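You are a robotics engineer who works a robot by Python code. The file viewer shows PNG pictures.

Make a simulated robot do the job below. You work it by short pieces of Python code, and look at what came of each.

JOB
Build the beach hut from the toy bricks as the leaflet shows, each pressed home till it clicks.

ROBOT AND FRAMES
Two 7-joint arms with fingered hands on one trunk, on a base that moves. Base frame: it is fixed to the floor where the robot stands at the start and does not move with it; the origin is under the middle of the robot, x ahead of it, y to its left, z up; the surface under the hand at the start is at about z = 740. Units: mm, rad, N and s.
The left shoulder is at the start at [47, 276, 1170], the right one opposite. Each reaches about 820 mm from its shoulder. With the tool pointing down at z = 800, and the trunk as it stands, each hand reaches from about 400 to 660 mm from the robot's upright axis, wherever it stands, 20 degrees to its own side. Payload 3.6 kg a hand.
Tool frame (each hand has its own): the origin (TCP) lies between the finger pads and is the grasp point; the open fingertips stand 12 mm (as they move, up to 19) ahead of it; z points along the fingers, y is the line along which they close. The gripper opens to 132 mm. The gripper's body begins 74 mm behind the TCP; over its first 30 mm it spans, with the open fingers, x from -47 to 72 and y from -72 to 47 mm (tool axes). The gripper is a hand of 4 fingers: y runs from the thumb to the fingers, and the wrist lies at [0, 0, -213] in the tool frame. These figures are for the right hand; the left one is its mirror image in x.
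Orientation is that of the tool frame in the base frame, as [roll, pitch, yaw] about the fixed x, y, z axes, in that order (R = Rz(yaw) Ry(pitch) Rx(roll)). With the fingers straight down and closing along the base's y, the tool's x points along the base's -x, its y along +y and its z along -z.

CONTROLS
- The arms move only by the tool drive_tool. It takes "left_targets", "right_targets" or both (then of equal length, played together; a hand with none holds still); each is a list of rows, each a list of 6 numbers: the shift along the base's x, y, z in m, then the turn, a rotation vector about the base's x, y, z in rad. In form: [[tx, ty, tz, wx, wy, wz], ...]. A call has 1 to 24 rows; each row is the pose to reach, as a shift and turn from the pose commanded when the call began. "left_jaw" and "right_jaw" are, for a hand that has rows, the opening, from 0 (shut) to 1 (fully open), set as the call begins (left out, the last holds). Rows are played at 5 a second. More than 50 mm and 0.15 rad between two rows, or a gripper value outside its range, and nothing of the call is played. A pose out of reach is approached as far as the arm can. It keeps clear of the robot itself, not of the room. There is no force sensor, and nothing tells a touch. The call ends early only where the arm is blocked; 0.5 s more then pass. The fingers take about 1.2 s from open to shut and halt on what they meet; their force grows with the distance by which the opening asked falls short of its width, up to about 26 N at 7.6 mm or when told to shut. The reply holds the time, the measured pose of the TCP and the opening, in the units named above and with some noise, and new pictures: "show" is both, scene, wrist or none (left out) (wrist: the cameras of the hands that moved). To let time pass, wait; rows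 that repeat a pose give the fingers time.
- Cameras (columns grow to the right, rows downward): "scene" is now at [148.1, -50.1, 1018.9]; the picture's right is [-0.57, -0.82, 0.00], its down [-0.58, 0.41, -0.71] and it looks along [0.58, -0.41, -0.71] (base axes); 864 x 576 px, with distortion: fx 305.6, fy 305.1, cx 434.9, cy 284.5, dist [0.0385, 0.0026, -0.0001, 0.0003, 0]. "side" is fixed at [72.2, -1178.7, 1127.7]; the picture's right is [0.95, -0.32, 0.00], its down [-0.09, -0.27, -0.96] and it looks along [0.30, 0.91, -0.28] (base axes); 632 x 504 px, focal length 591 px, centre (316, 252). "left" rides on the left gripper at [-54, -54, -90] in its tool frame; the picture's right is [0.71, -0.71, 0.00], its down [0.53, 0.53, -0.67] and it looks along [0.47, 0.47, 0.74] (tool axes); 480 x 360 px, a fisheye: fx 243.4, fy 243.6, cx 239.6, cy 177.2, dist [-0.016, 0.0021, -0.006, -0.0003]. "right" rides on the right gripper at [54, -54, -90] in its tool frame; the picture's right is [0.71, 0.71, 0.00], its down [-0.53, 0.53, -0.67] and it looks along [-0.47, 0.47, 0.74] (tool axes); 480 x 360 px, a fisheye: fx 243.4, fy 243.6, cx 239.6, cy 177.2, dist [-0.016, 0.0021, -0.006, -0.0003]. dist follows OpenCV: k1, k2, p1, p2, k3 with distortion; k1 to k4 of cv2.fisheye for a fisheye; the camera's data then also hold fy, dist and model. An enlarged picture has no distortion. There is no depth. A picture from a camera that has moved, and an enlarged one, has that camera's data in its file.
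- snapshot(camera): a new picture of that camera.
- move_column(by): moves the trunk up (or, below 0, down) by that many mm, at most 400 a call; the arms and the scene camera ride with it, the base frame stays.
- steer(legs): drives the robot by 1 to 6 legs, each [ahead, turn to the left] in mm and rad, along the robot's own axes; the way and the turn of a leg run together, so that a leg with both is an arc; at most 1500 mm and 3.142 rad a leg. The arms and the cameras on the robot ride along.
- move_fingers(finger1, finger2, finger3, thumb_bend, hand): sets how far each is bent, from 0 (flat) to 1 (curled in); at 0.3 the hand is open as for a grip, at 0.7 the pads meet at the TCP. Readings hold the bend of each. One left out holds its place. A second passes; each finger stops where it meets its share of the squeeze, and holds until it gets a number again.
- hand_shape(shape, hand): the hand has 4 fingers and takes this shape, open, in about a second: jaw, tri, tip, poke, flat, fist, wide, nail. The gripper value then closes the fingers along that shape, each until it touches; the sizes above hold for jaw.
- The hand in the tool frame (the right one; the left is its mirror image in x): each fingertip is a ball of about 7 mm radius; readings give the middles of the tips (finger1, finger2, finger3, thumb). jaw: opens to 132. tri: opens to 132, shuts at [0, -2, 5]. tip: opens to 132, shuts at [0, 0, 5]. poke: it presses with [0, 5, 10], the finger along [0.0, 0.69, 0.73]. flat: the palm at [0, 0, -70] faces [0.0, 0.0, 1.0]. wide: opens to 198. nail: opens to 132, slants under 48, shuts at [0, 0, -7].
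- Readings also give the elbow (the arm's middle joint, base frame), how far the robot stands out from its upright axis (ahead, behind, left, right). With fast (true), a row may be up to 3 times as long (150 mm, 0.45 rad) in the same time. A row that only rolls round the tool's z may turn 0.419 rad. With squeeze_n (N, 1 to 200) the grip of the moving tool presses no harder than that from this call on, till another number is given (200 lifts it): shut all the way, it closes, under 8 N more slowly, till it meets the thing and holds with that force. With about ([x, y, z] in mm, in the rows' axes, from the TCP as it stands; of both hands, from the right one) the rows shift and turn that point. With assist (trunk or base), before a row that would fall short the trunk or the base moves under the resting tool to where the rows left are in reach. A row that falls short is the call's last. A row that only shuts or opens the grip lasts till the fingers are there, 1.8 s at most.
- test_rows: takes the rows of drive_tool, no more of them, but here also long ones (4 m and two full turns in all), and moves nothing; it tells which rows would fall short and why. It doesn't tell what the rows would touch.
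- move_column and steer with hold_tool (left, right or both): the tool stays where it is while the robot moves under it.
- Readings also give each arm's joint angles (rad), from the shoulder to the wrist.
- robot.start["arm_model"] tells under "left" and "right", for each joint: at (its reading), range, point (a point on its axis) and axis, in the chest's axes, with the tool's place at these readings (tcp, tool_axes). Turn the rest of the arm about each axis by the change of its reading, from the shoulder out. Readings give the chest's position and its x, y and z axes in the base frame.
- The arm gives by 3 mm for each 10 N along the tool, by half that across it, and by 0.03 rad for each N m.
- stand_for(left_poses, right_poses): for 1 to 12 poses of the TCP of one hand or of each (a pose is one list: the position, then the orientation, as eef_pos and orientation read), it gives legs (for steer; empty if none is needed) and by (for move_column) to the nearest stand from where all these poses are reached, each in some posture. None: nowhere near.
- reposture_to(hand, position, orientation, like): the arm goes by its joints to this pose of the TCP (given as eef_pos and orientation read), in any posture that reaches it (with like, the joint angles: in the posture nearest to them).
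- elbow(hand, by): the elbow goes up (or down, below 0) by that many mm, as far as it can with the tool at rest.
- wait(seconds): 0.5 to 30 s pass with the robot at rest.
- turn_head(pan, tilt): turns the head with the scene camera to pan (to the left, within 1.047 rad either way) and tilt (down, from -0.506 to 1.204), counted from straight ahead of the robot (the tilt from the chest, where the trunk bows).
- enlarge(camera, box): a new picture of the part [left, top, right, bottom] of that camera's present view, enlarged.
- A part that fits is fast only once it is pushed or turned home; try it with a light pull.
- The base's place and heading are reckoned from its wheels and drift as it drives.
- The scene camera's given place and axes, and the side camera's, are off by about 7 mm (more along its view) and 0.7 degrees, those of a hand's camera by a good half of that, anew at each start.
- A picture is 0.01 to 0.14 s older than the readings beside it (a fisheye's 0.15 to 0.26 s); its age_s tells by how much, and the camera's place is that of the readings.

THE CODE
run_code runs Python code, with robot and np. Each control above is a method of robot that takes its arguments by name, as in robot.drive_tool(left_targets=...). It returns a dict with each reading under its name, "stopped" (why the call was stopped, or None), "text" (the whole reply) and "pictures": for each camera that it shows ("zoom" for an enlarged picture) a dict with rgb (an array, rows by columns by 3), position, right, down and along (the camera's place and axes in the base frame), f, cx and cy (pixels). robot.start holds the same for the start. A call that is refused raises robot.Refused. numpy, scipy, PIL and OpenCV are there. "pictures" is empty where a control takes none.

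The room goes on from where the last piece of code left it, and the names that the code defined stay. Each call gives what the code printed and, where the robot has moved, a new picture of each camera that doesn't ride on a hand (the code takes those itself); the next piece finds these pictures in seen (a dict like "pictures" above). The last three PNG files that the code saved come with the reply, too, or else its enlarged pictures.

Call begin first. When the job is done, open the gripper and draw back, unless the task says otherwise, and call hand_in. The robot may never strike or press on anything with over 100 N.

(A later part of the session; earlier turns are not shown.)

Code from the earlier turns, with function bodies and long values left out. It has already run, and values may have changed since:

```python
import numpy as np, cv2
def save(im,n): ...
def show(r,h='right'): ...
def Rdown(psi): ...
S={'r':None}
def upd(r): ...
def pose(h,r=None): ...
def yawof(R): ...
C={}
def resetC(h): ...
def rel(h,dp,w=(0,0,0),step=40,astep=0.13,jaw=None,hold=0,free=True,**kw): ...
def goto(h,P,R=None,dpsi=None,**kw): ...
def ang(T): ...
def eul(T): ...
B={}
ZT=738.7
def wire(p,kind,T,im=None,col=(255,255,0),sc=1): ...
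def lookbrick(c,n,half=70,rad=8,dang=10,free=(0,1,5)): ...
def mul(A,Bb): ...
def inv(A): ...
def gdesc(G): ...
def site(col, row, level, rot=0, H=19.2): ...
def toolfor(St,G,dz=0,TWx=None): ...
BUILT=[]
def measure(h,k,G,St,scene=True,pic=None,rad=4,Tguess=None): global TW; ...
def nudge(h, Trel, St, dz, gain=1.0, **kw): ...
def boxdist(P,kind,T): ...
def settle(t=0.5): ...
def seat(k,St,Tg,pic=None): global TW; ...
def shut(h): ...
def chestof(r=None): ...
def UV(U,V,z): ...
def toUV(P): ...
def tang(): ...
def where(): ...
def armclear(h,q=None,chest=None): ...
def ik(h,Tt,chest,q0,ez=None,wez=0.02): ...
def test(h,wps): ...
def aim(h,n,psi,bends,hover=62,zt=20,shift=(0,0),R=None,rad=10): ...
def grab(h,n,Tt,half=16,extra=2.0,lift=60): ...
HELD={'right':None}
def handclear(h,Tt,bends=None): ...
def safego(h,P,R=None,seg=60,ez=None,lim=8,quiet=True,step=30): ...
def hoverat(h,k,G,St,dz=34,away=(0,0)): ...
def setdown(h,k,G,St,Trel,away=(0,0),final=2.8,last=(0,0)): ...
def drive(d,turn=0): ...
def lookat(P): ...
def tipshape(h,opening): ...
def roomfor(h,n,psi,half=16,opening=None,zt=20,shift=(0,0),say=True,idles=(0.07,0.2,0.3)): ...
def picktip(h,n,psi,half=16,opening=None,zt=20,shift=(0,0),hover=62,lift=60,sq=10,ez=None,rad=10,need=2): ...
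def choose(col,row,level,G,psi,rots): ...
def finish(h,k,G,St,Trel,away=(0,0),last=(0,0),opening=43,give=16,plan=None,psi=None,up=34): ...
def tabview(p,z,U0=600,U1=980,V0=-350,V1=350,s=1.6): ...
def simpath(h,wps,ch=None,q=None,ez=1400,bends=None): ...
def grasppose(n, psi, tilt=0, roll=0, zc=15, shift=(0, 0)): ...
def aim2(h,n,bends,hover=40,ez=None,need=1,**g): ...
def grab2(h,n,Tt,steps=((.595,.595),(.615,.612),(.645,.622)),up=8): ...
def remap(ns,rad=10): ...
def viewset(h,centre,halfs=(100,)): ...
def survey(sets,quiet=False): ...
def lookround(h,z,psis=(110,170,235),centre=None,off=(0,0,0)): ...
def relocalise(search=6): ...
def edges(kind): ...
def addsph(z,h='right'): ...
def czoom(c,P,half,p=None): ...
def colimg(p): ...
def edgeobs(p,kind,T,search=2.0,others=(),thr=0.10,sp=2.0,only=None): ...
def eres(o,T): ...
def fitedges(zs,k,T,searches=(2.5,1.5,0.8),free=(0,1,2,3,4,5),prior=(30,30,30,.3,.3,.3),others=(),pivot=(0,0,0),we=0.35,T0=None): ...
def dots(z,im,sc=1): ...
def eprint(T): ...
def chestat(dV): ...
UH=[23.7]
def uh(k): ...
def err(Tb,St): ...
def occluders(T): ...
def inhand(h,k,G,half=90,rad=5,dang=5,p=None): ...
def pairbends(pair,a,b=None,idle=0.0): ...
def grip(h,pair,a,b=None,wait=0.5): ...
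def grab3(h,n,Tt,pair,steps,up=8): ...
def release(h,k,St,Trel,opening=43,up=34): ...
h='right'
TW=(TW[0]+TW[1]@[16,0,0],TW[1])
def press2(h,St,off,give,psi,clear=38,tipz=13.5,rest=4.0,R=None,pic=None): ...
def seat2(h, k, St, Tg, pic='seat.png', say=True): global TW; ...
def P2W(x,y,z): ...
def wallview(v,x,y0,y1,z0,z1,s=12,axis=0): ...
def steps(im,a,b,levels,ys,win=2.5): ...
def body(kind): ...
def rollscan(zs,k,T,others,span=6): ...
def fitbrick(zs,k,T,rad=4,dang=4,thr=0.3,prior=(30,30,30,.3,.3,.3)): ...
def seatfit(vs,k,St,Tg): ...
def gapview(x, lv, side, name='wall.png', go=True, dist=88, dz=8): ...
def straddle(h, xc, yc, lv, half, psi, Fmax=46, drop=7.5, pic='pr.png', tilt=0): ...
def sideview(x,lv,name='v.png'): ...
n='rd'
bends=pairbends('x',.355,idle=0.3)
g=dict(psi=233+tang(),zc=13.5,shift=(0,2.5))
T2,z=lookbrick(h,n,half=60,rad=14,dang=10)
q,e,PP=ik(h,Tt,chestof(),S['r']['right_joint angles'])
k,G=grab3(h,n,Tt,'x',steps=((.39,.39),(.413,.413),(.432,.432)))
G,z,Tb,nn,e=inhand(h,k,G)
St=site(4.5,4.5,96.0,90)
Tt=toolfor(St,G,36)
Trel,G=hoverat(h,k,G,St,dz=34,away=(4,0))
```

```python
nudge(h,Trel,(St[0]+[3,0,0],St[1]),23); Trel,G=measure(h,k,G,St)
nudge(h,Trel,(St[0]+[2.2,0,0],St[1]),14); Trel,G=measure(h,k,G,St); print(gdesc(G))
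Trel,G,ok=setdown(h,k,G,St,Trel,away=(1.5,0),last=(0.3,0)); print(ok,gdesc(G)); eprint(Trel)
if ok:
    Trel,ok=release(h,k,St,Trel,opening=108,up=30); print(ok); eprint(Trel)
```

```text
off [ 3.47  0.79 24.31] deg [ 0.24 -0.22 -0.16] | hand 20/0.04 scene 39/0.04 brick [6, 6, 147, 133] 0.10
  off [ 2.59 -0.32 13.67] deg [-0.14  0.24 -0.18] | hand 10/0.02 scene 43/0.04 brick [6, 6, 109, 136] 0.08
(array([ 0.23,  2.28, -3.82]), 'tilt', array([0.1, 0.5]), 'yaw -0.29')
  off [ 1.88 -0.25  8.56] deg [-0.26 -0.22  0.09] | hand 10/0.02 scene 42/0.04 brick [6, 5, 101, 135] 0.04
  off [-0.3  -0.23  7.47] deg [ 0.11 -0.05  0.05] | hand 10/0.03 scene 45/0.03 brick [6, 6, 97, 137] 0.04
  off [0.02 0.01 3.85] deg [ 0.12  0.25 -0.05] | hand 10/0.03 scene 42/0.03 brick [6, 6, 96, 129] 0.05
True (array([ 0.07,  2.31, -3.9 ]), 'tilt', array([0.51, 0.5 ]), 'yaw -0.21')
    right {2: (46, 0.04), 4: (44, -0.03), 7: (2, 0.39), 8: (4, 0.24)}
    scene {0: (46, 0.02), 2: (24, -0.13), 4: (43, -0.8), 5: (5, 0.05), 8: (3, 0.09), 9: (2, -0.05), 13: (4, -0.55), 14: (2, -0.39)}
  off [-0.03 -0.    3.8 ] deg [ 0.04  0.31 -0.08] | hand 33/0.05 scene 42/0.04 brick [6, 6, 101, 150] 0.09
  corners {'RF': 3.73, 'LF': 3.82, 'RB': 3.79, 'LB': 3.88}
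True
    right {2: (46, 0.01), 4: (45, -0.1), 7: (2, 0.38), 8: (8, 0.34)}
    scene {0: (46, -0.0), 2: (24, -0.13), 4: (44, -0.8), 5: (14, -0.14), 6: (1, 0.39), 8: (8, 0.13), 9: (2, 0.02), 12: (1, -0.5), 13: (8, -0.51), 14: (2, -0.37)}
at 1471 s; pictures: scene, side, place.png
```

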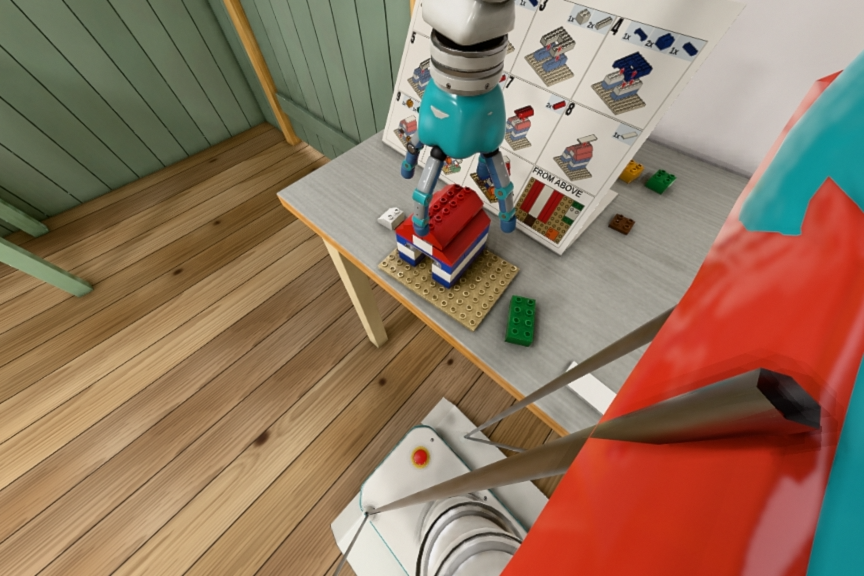

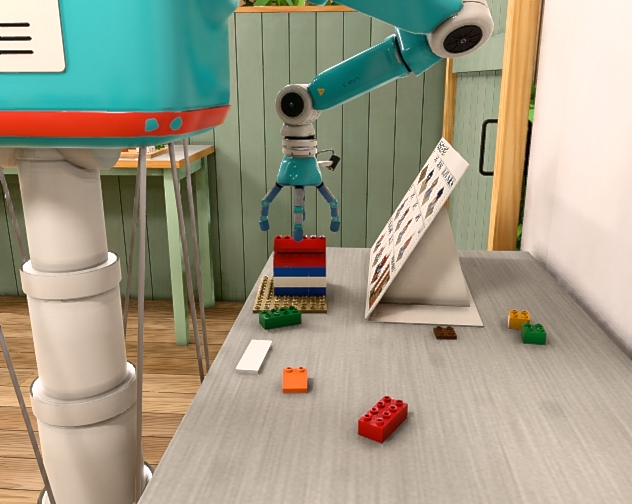

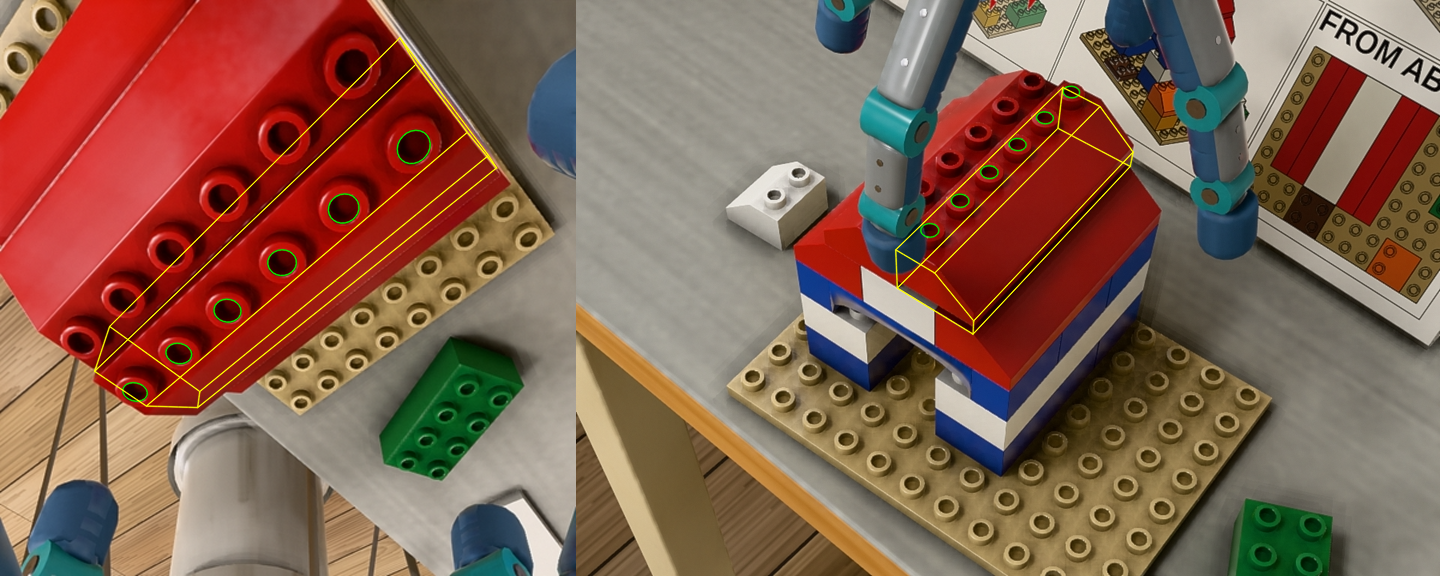

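```python
rel(h,[0,0,22]); shut(h); psi=ang(TW)+270+45
Pc=mul(TW,St)[0]; safego(h,Pc+[0,0,48],Rdown(psi))
press2(h,St,(0.3,8),13,psi,tipz=13.5)
Trel,c=seat(k,St,Trel)
press2(h,St,(0.5,-24),15,psi,tipz=13.5,rest=3)
press2(h,St,(0.5,16+8),15,psi,tipz=13.5,rest=1)
Trel,c=seat(k,St,Trel); sideview(8,73,'v0.png')
straddle(h,-24.7,16,96.0,25.5,ang(TW)+270,Fmax=42)
Trel,c=seat(k,St,Trel); sideview(8,73)
```

```text
at [413. -24. 893.] elbow z 1248.3 arm 156 hand (160, 'f1-leaflet') q [ 1.12  1.14 -1.68  2.2  -2.05  1.1   0.52]
  press (0.3, 8) tcp over studs by give [(0, 17.7), (4, 16.0), (8, 15.5), (13, 13.7)] side [-2.2 -0.3]
  corners {'RF': -0.08, 'LF': -0.46, 'RB': -0.21, 'LB': -0.59} | scene 44 brick [4, 117] 0.26 plate [ 361.4 -179.2] -105.87
  press (0.5, -24) tcp over studs by give [(0, 14.4), (4, 14.0), (8, 12.6), (15, 12.2)] side [-0.5 -0.5]
  press (0.5, 24) tcp over studs by give [(0, 15.1), (4, 13.8), (8, 13.5), (15, 12.9)] side [-1.  -1.6]
  corners {'RF': 0.39, 'LF': -0.02, 'RB': -0.17, 'LB': -0.58} | scene 46 brick [5, 121] 0.26 plate [ 361.3 -179. ] -105.85
  at [411.  -7. 890.] elbow z 1233.1 arm 144 hand (140, 'f2-leaflet') q [ 1.03  1.12 -1.55  2.14 -2.02  1.17  1.22]
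tip 37.1 [0.05, 0.59, 0.06, 0.58] [[97.0, 0.5, -9.1], [-0.1, 25.1, 5.0], [-95.5, 0.7, -8.0], [0.3, -24.8, 5.0]]
  cmd 0.0 at 0.9 x 1.3 F 3 f2 [25.1  5. ] th [-24.8   5. ]
  cmd -3.0 at -1.0 x 2.3 F 7 f2 [25.8  4.7] th [-25.8   5.4]
  cmd -6.0 at -1.2 x 1.8 F 16 f2 [27.3  4.4] th [-23.9   5.6]
  cmd -9.0 at -4.6 x 2.2 F 15 f2 [26.6  4.8] th [-26.   5.]
  cmd -12.0 at -4.1 x 2.0 F 26 f2 [25.3  5.3] th [-26.3   6.1]
  cmd -15.0 at -5.0 x 2.3 F 33 f2 [27.3  5.1] th [-26.4   5.2]
  cmd -18.0 at -2.9 x 2.4 F 50 f2 [28.2  5.1] th [-24.6   5.2]
  corners {'RF': 0.26, 'LF': 0.14, 'RB': -0.81, 'LB': -0.94} | scene 47 brick [5, 118] 0.25 plate [ 362. -177.] -105.78
at 1524 s; pictures: scene, side, v0.png, pr.png, v.png
```

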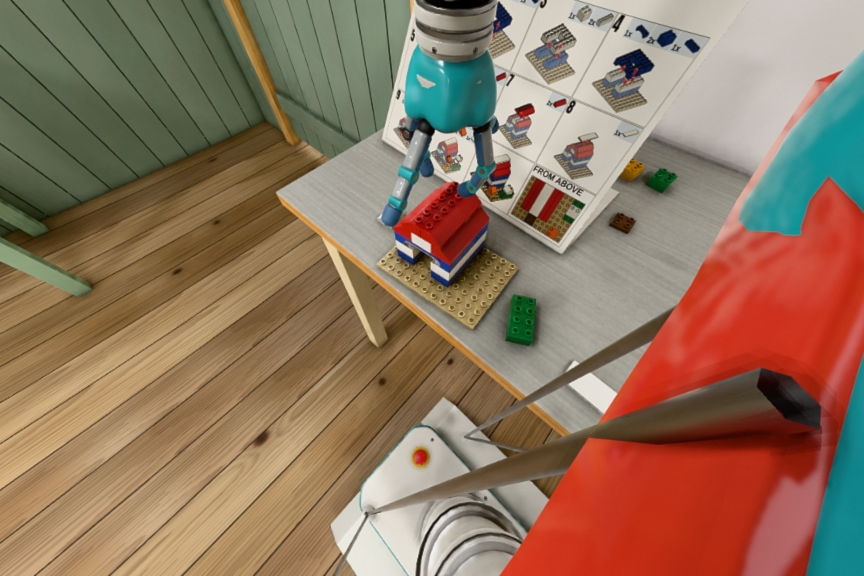

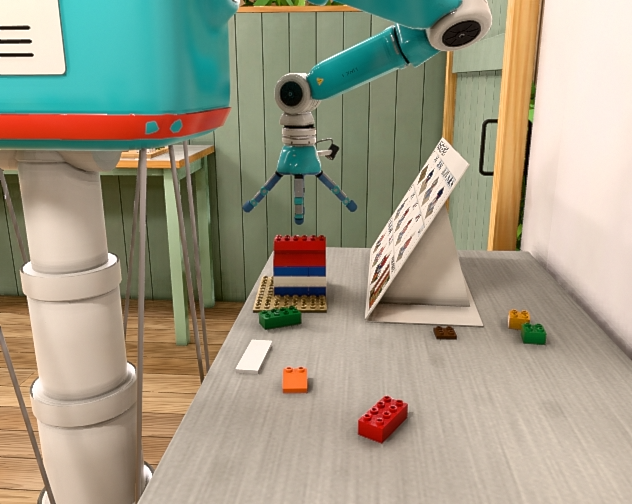

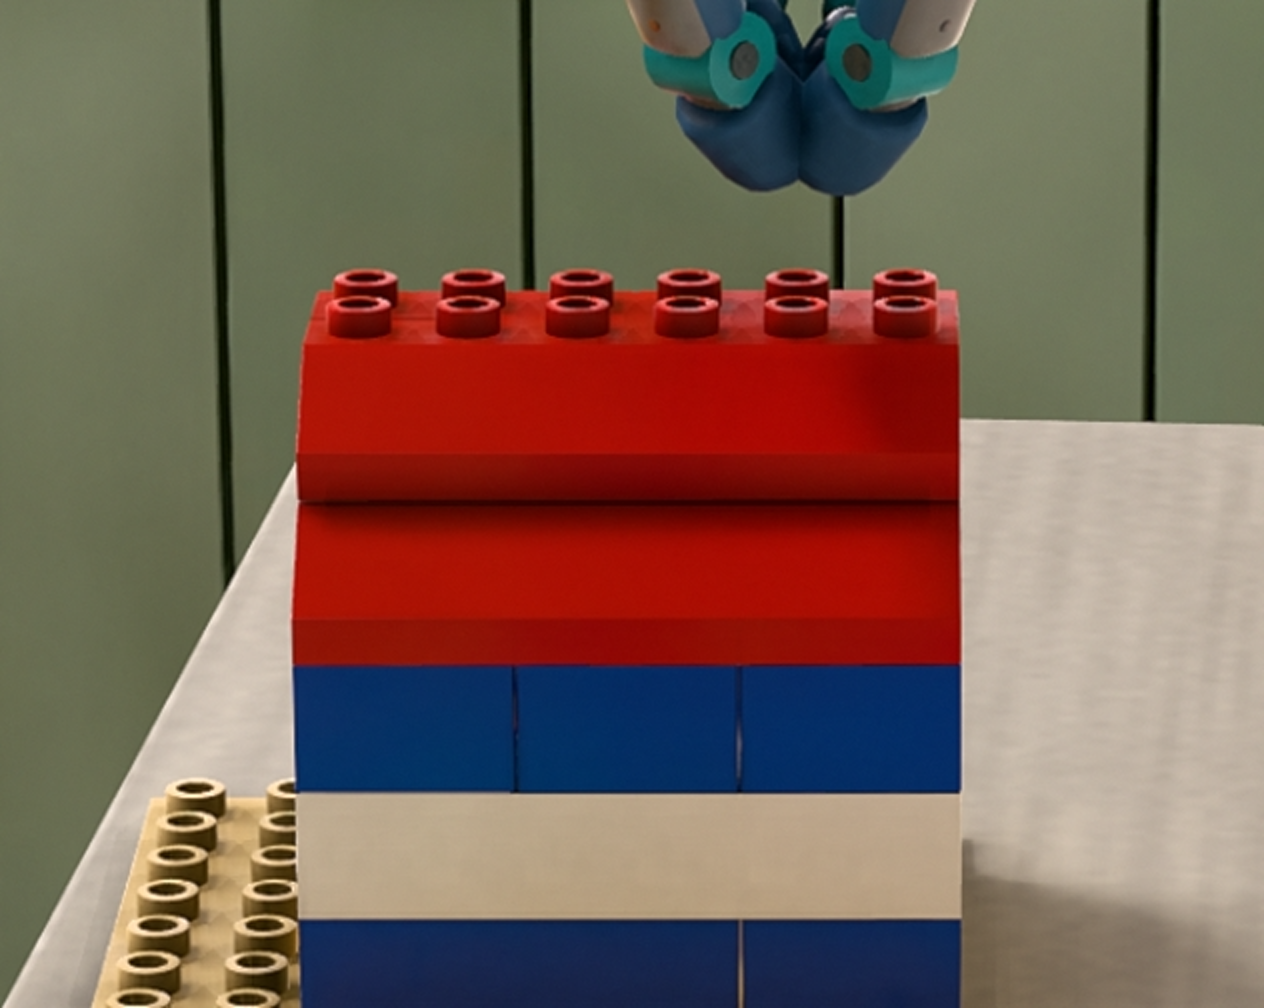

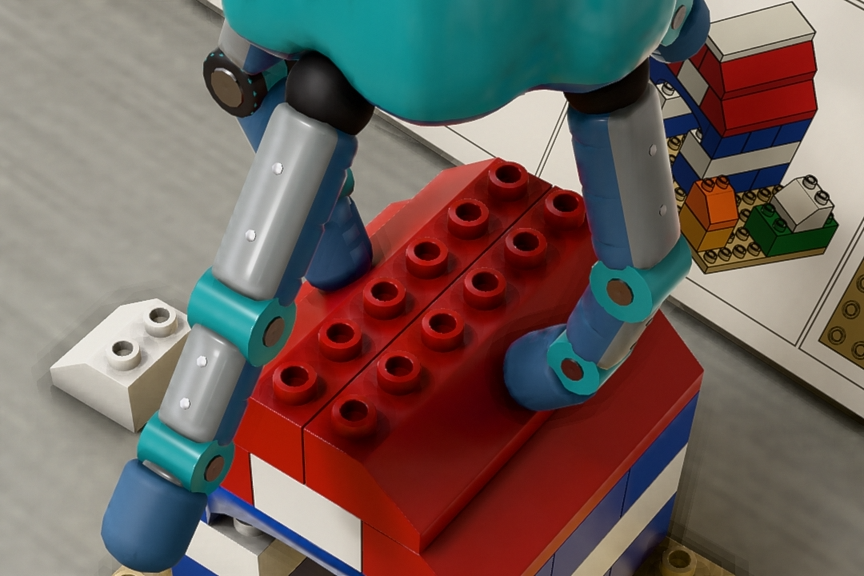

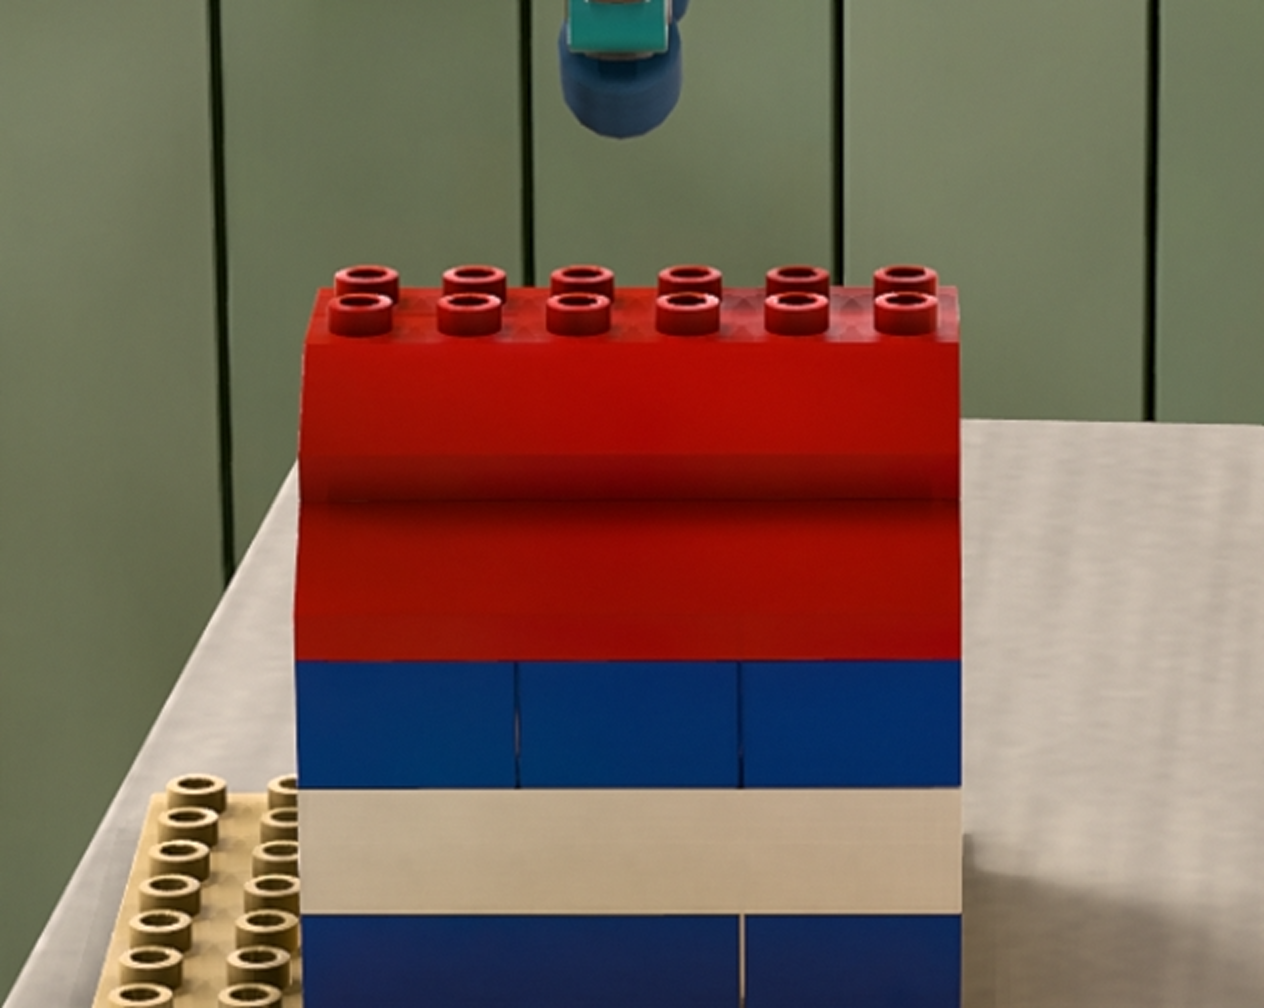

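```python
BUILT.append((k,St))
safego(h,P2W(-24,16,165)); upd(robot.hand_shape(shape='jaw',hand=h))
sets=lookround(h,912,psis=(140,200,260,320))
dev=survey(sets)
safego(h,P2W(-60,16,160),Rdown(260))
im=gapview(-55.8,72.95,-1,dist=92,dz=12)
save(czoom(h,P2W(-56,16,70),80)['rgb'],'v.png')
```

```text
at [411.  -5. 915.] elbow z 1247.8 arm 161 hand (100, 'f1-leaflet') q [ 1.1   1.16 -1.55  2.2  -1.96  1.18  1.23]
  at [425.   4. 912.] elbow z 1241.3 arm 154 hand (112, 'f1-leaflet') q [ 1.04  1.18 -1.49  2.16 -1.95  1.2   1.57]
  at [406.  16. 912.] elbow z 1252.2 arm 156 hand (112, 'f1-leaflet') q [ 1.14  1.11 -1.58  2.11 -1.92  1.16  0.56]
  at [387.   6. 912.] elbow z 1262.0 arm 174 hand (136, 'f2-leaflet') q [ 1.22  1.06 -1.69  2.13 -1.94  1.11 -0.39]
  at [385. -15. 912.] elbow z 1292.0 arm 191 hand (144, 'f2-leaflet') q [ 1.36  1.04 -1.88  2.2  -1.97  1.01 -1.3 ]
  views 4 residual 0.023
  row 7      .     .     .  0.18  0.40     .     .     .     .     .     .
  row 6      .     .     .  0.22  0.36     .     .     .     .     .     .
  row 5      .     .     .  0.23  0.37     .     .     .     .     .     .
  row 4      .     .     .  0.24  0.37     .     .     .     .     .     .
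  row 3      .     .     .  0.25  0.34     .     .     .     .     .     .
  row 2      .     .     .  0.21  0.34     .     .     .     .     .     .
  row 1      .     .     .     .     .     .     .     .     .     .     .
  row 0      .     .     .     .     .     .     .     .     .     .     .
  at [408.  30. 909.] elbow z 1273.2 arm 189 hand (124, 'f2-leaflet') q [ 1.24  1.08 -1.71  2.04 -1.87  1.06 -0.5 ]
  at [408.  30. 909.] elbow z 1273.2 arm 189 hand (124, 'f2-leaflet') q [ 1.24  1.08 -1.71  2.04 -1.87  1.06 -0.5 ]
  at [400. 118. 909.] elbow z 1252.9 arm 181 hand (124, 'f2-leaflet') q [ 1.23  0.93 -1.59  1.68 -1.72  1.12  0.13]
  at [400. 118. 834.] elbow z 1207.4 arm 145 hand (106, 'f2-leaflet') q [ 1.11  0.81 -1.62  1.5  -1.8   1.02  0.09]
   15 {53.75: [0.23, -1.3, 0.42, 0.25], 72.95: [0.13, -0.0, 0.08, -0.04], 79.95: [-0.08, -0.03, 0.18, -0.16]}
at 1548 s; pictures: scene, side, wall.png, v.png
```

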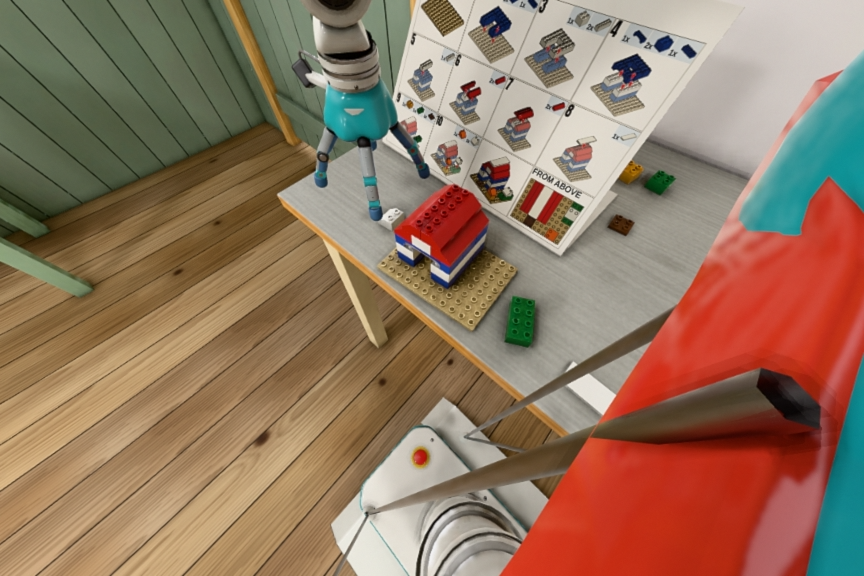

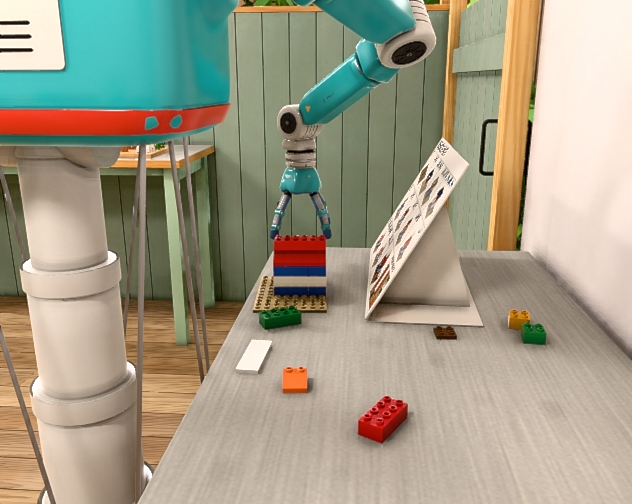

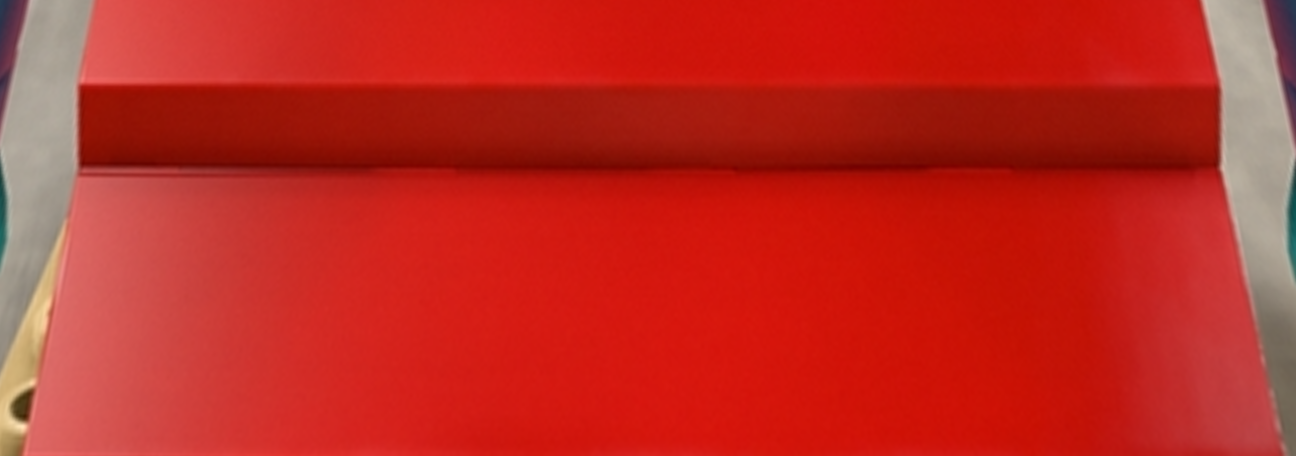

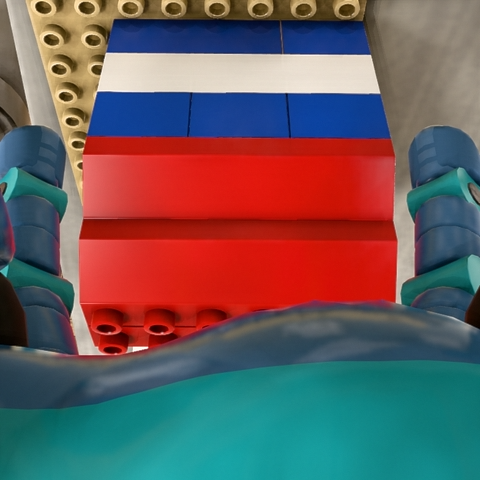

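```python
safego(h,[*C[h][0][:2],915]); safego(h,UV(400,30,925),Rdown(246))
r=upd(robot.steer(legs=[[-215,0]])); resetC('right'); resetC('left'); where()
lookat(UV(420,-180,745)); relocalise(); remap(['or','g4'])
n='tile'; kk,T=B[n]; print(kk,toUV(T[0]),ang(T)-tang())
T=(np.array([*T[0][:2],ZT+10.9]),T[1]); z=czoom('scene',T[0],60)
T2,nn,e=fitedges([z],kk,T,searches=(7,4,2,1),free=(0,1,5)); print(nn,np.median(e),toUV(T2[0]).round(1),ang(T2)-tang()); eprint(T2); B[n]=(kk,T2)
save(dots(z,wire(z,kk,T2,sc=1.5),1.5),'e.png')
upd(robot.hand_shape(shape='nail',hand=h))
for o in (48,42,32):
    rel(h,[0,0,0],jaw=o/132); show(settle(),h)
z=czoom('side',C[h][0]+[0,0,25],50); save(cv2.resize(z['rgb'],None,fx=1.5,fy=1.5),'v.png')
```

```text
at [400. 118. 915.] elbow z 1260.0 arm 166 hand (110, 'f2-leaflet') q [ 1.24  0.94 -1.6   1.7  -1.72  1.13  0.13]
  at [400.  30. 925.] elbow z 1275.5 arm 188 hand (137, 'f2-leaflet') q [ 1.24  1.09 -1.66  2.07 -1.86  1.11 -0.24]
base UV [ 125. -537.] heading 87.9
  drift at plate [-0.1  2.5  0. ] 0.04 53 0.08 z 750.1
base UV [ 126. -539.] heading 87.8
   or 0.67 2 moved [ 0.2 -0.1] -0.1 UV [ 445. -371.]
   g4 0.68 8 moved [ 0.1 -0.2] 0.0 UV [ 395. -164.]
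t6 [ 375.57997119 -291.36864149  749.6       ] 87.25875933323456
[170] 0.09801895926280924 [ 377.  -292.2  749.6] 87.40340304633014
    scene {1: (46, -0.2), 2: (46, 0.08), 3: (46, 0.09), 4: (14, -0.09), 7: (2, -0.33), 9: (2, -0.27), 10: (14, -0.14)}
nail 48.6 [0.08, 0.59, 0.06, 0.47] [[92.4, -1.0, -6.2], [-0.3, 29.7, -6.8], [-94.3, 0.0, -7.6], [-0.3, -31.7, -7.4]]
nail 41.9 [0.11, 0.61, 0.07, 0.51] [[89.6, 0.2, -4.1], [0.3, 28.3, -6.2], [-94.1, -0.3, -6.9], [0.1, -27.8, -5.6]]
nail 32.1 [0.07, 0.65, 0.11, 0.53] [[93.6, 0.1, -6.2], [0.0, 22.2, -7.1], [-90.3, -0.5, -4.3], [-0.8, -23.3, -7.6]]
at 1561 s; pictures: scene, side, e.png, v.png
```

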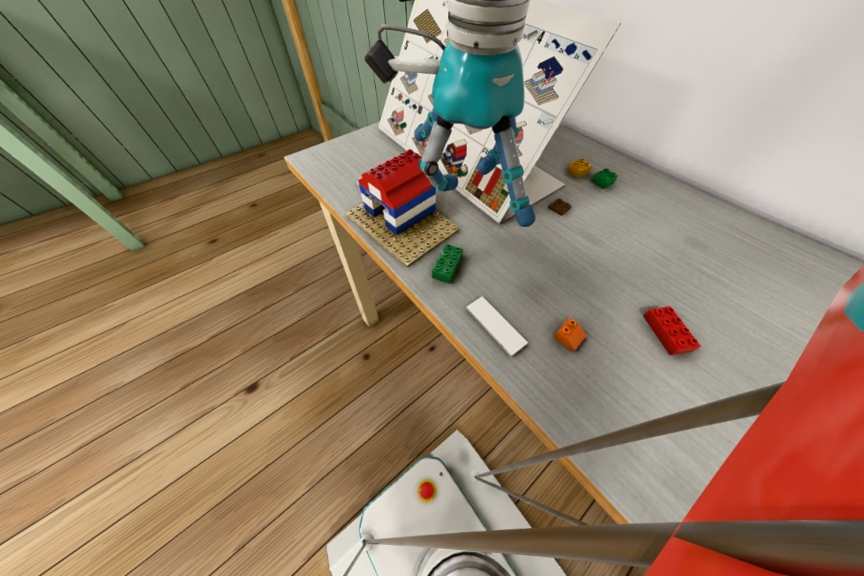

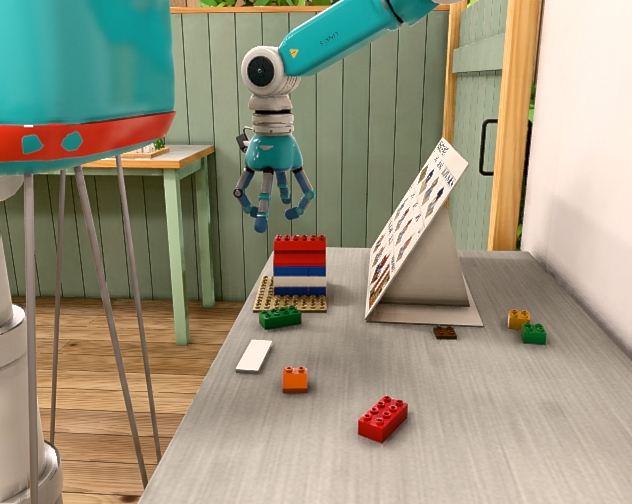

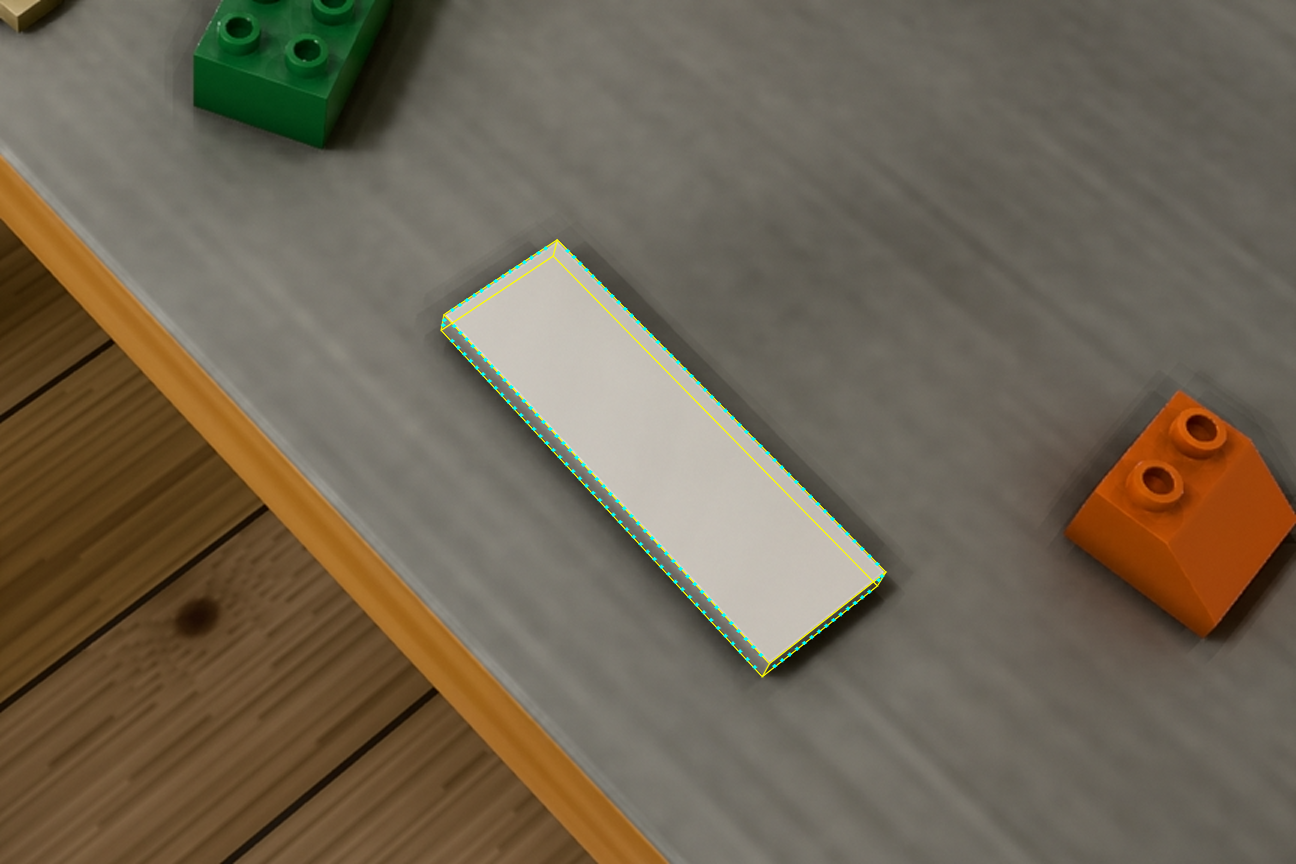

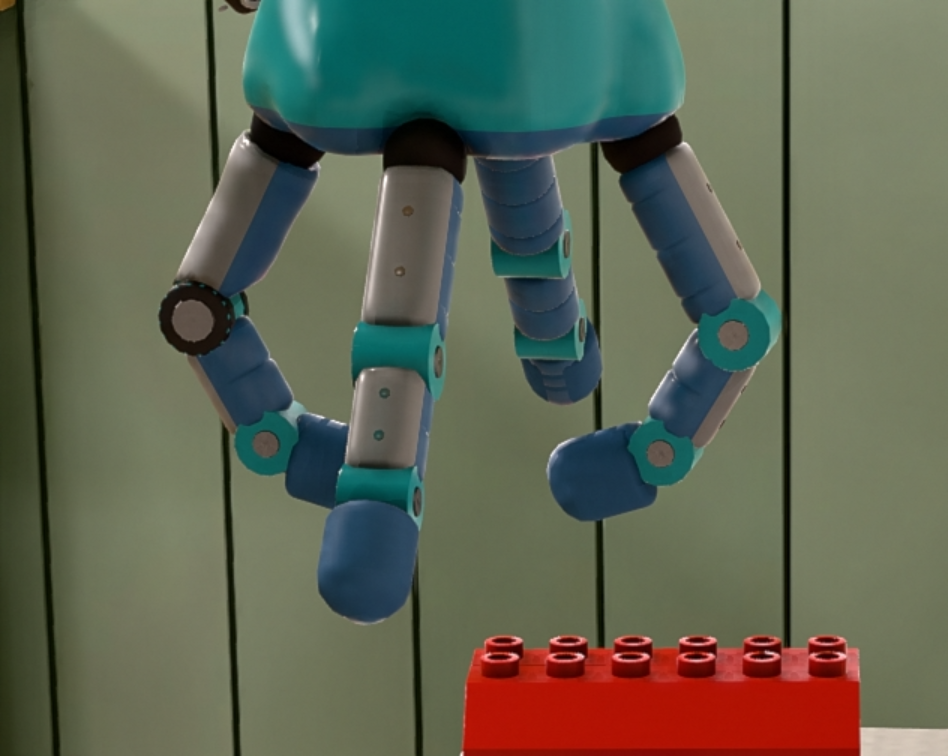

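```python
kk,T=B[n]; UH[0]=uh(kk)
def nailpose(T,shift,psi,z):
    psi=ang(T)+90*round((psi-ang(T))/90)
    return (np.array([*(T[0]+T[1]@[shift,0,0])[:2],z]),Rdown(psi))
Tt=nailpose(T,-13,246,ZT+2); print(toUV(Tt[0]),yawof(Tt[1]))
rel(h,[0,0,0],jaw=43/132)
safego(h,[*Tt[0][:2],880],Tt[1]); safego(h,[*Tt[0][:2],ZT+42],step=20); settle()
z=czoom(h,T[0],95); T2,nn,e=fitedges([z],kk,T,searches=(4,2,1),free=(0,1,5)); print(nn,np.median(e),(T2[0]-T[0]).round(2),ang(T2)-ang(T)); eprint(T2)
T3,nn,e=fitedges([z],kk,T2,searches=(1.5,1)); print(nn,np.median(e),(T3[0]-T[0]).round(2),eul(T3))
save(dots(z,wire(z,kk,T2,sc=1.5),1.5),'e.png')
Tt=nailpose(T2,-13,246,ZT+1); ft=Tt[0]+np.array(S['r']['right_fingertips'])@Tt[1].T
print([(m,(boxdist(ft,*B[m])-8).round(0)) for m in ('g4','or')],toUV(ft).round(0))
```

```text
[ 376.43068876 -305.20688832  740.7       ] -113.200291460366
  at [ 376. -305.  880.] elbow z 1220.6 arm 188 hand (184, 'f2-leaflet') q [ 1.04  1.05 -1.76  2.35 -2.27  1.17  0.12]
  at [ 376. -305.  781.] elbow z 1160.0 arm 152 hand (163, 'f1-leaflet') q [ 0.89  0.9  -1.83  2.06 -2.42  1.03  0.09]
[151] 0.1369446700763792 [ 0.44 -1.13  0.  ] -0.1133489222306423
    right {1: (36, -0.21), 2: (37, 0.06), 3: (46, 0.12), 5: (2, 0.06), 6: (14, 0.26), 9: (2, -0.3), 10: (14, -0.07)}
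[152] 0.051108242253007204 [ 0.8  -1.17 -1.21] [-0.99  0.79 66.41]
[('g4', array([ 15., 111., 198., 107.])), ('or', array([141.,  45.,  51.,  86.]))] [[ 382. -214.  746.]
 [ 406. -308.  746.]
 [ 373. -399.  747.]
 [ 349. -305.  747.]]
at 1567 s; pictures: scene, side, e.png
```

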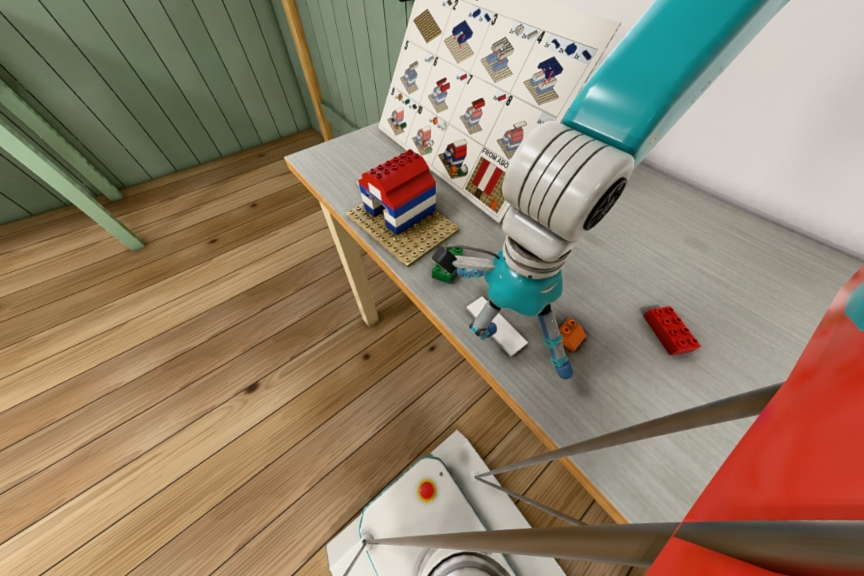

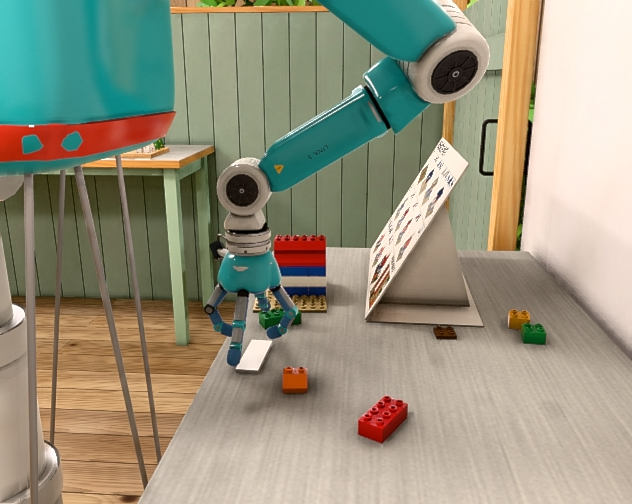

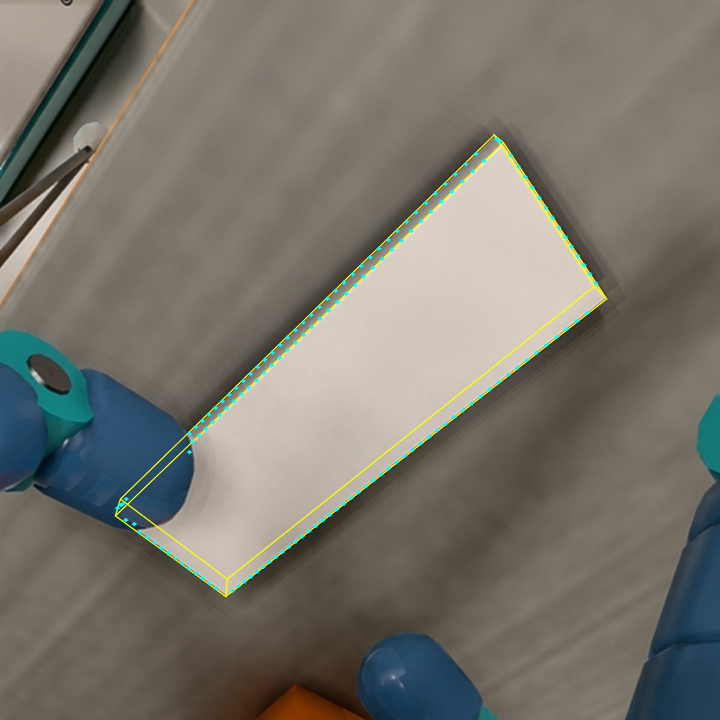

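```python
T=((T2[0]+T[0])/2,T2[1]); B[n]=(kk,T); Tt=nailpose(T,-7,246,ZT+10)
src=r'''
def touchdown(h,zstart,zmin,give=1.3,dirn=None):
    z=zstart; log=[]
    while z>zmin:
        z-=1.5; goto(h,[*C[h][0][:2],z],step=3,free=False,hold=1); zz=np.mean([pose(h)[0][2],settle()[h+'_eef_pos'][2]]); log.append((round(z-ZT,1),round(zz-z,1)))
        if zz-z>give: break
    print('  touchdown',log)
'''
open('lib29.py','w').write(src); exec(src)
goto(h,Tt[0],Tt[1],step=8); settle(); goto(h,[*Tt[0][:2],ZT+5],step=4)
touchdown(h,ZT+5,ZT-4)
z=czoom('side',C[h][0]+[0,0,15],40); save(cv2.resize(z['rgb'],None,fx=1.5,fy=1.5),'v0.png')
G=mul(inv(pose(h)),T)
rel(h,[0,0,0],jaw=0,squeeze_n=5); show(S['r'],h)
rel(h,[0,0,12],step=6); r=settle(1.0); show(r,h)
z=czoom('side',C[h][0]+[0,0,10],40); save(cv2.resize(z['rgb'],None,fx=1.5,fy=1.5),'v.png')
print(gdesc(G)); G,z,Tb,nn,e=inhand(h,kk,G,rad=4); print(gdesc(G),nn,e,eul(Tb)); eprint(Tb)
save(dots(z,wire(z,kk,Tb,sc=1.5),1.5),'pick.png')
```

```text
touchdown [(3.5, np.float64(-0.9)), (2.0, np.float64(-0.0)), (0.5, np.float64(1.1)), (-1.0, np.float64(2.5))]
nail 32.5 [0.07, 0.66, 0.07, 0.55] [[93.2, 0.0, -7.2], [0.7, 22.3, -7.5], [-93.5, 0.0, -7.1], [-0.2, -21.3, -6.3]]
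nail 27.9 [0.24, 0.68, 0.15, 0.54] [[77.9, 0.3, 3.0], [-0.2, 18.9, -8.1], [-86.7, -0.3, -1.2], [-0.2, -21.3, -6.3]]
(array([ 5.78, -0.36, -9.39]), 'tilt', array([ 0.03, -0.06]), 'yaw 0.06')
(array([ 6.29, -2.26, -7.44]), 'tilt', array([-8.56, -0.17]), 'yaw -0.02') [66] [0.01502069] [-8.47  0.2  66.77]
    right {3: (44, -0.01), 6: (8, 0.0), 10: (14, -0.0)}
at 1577 s; pictures: scene, side, v0.png, v.png, pick.png
```

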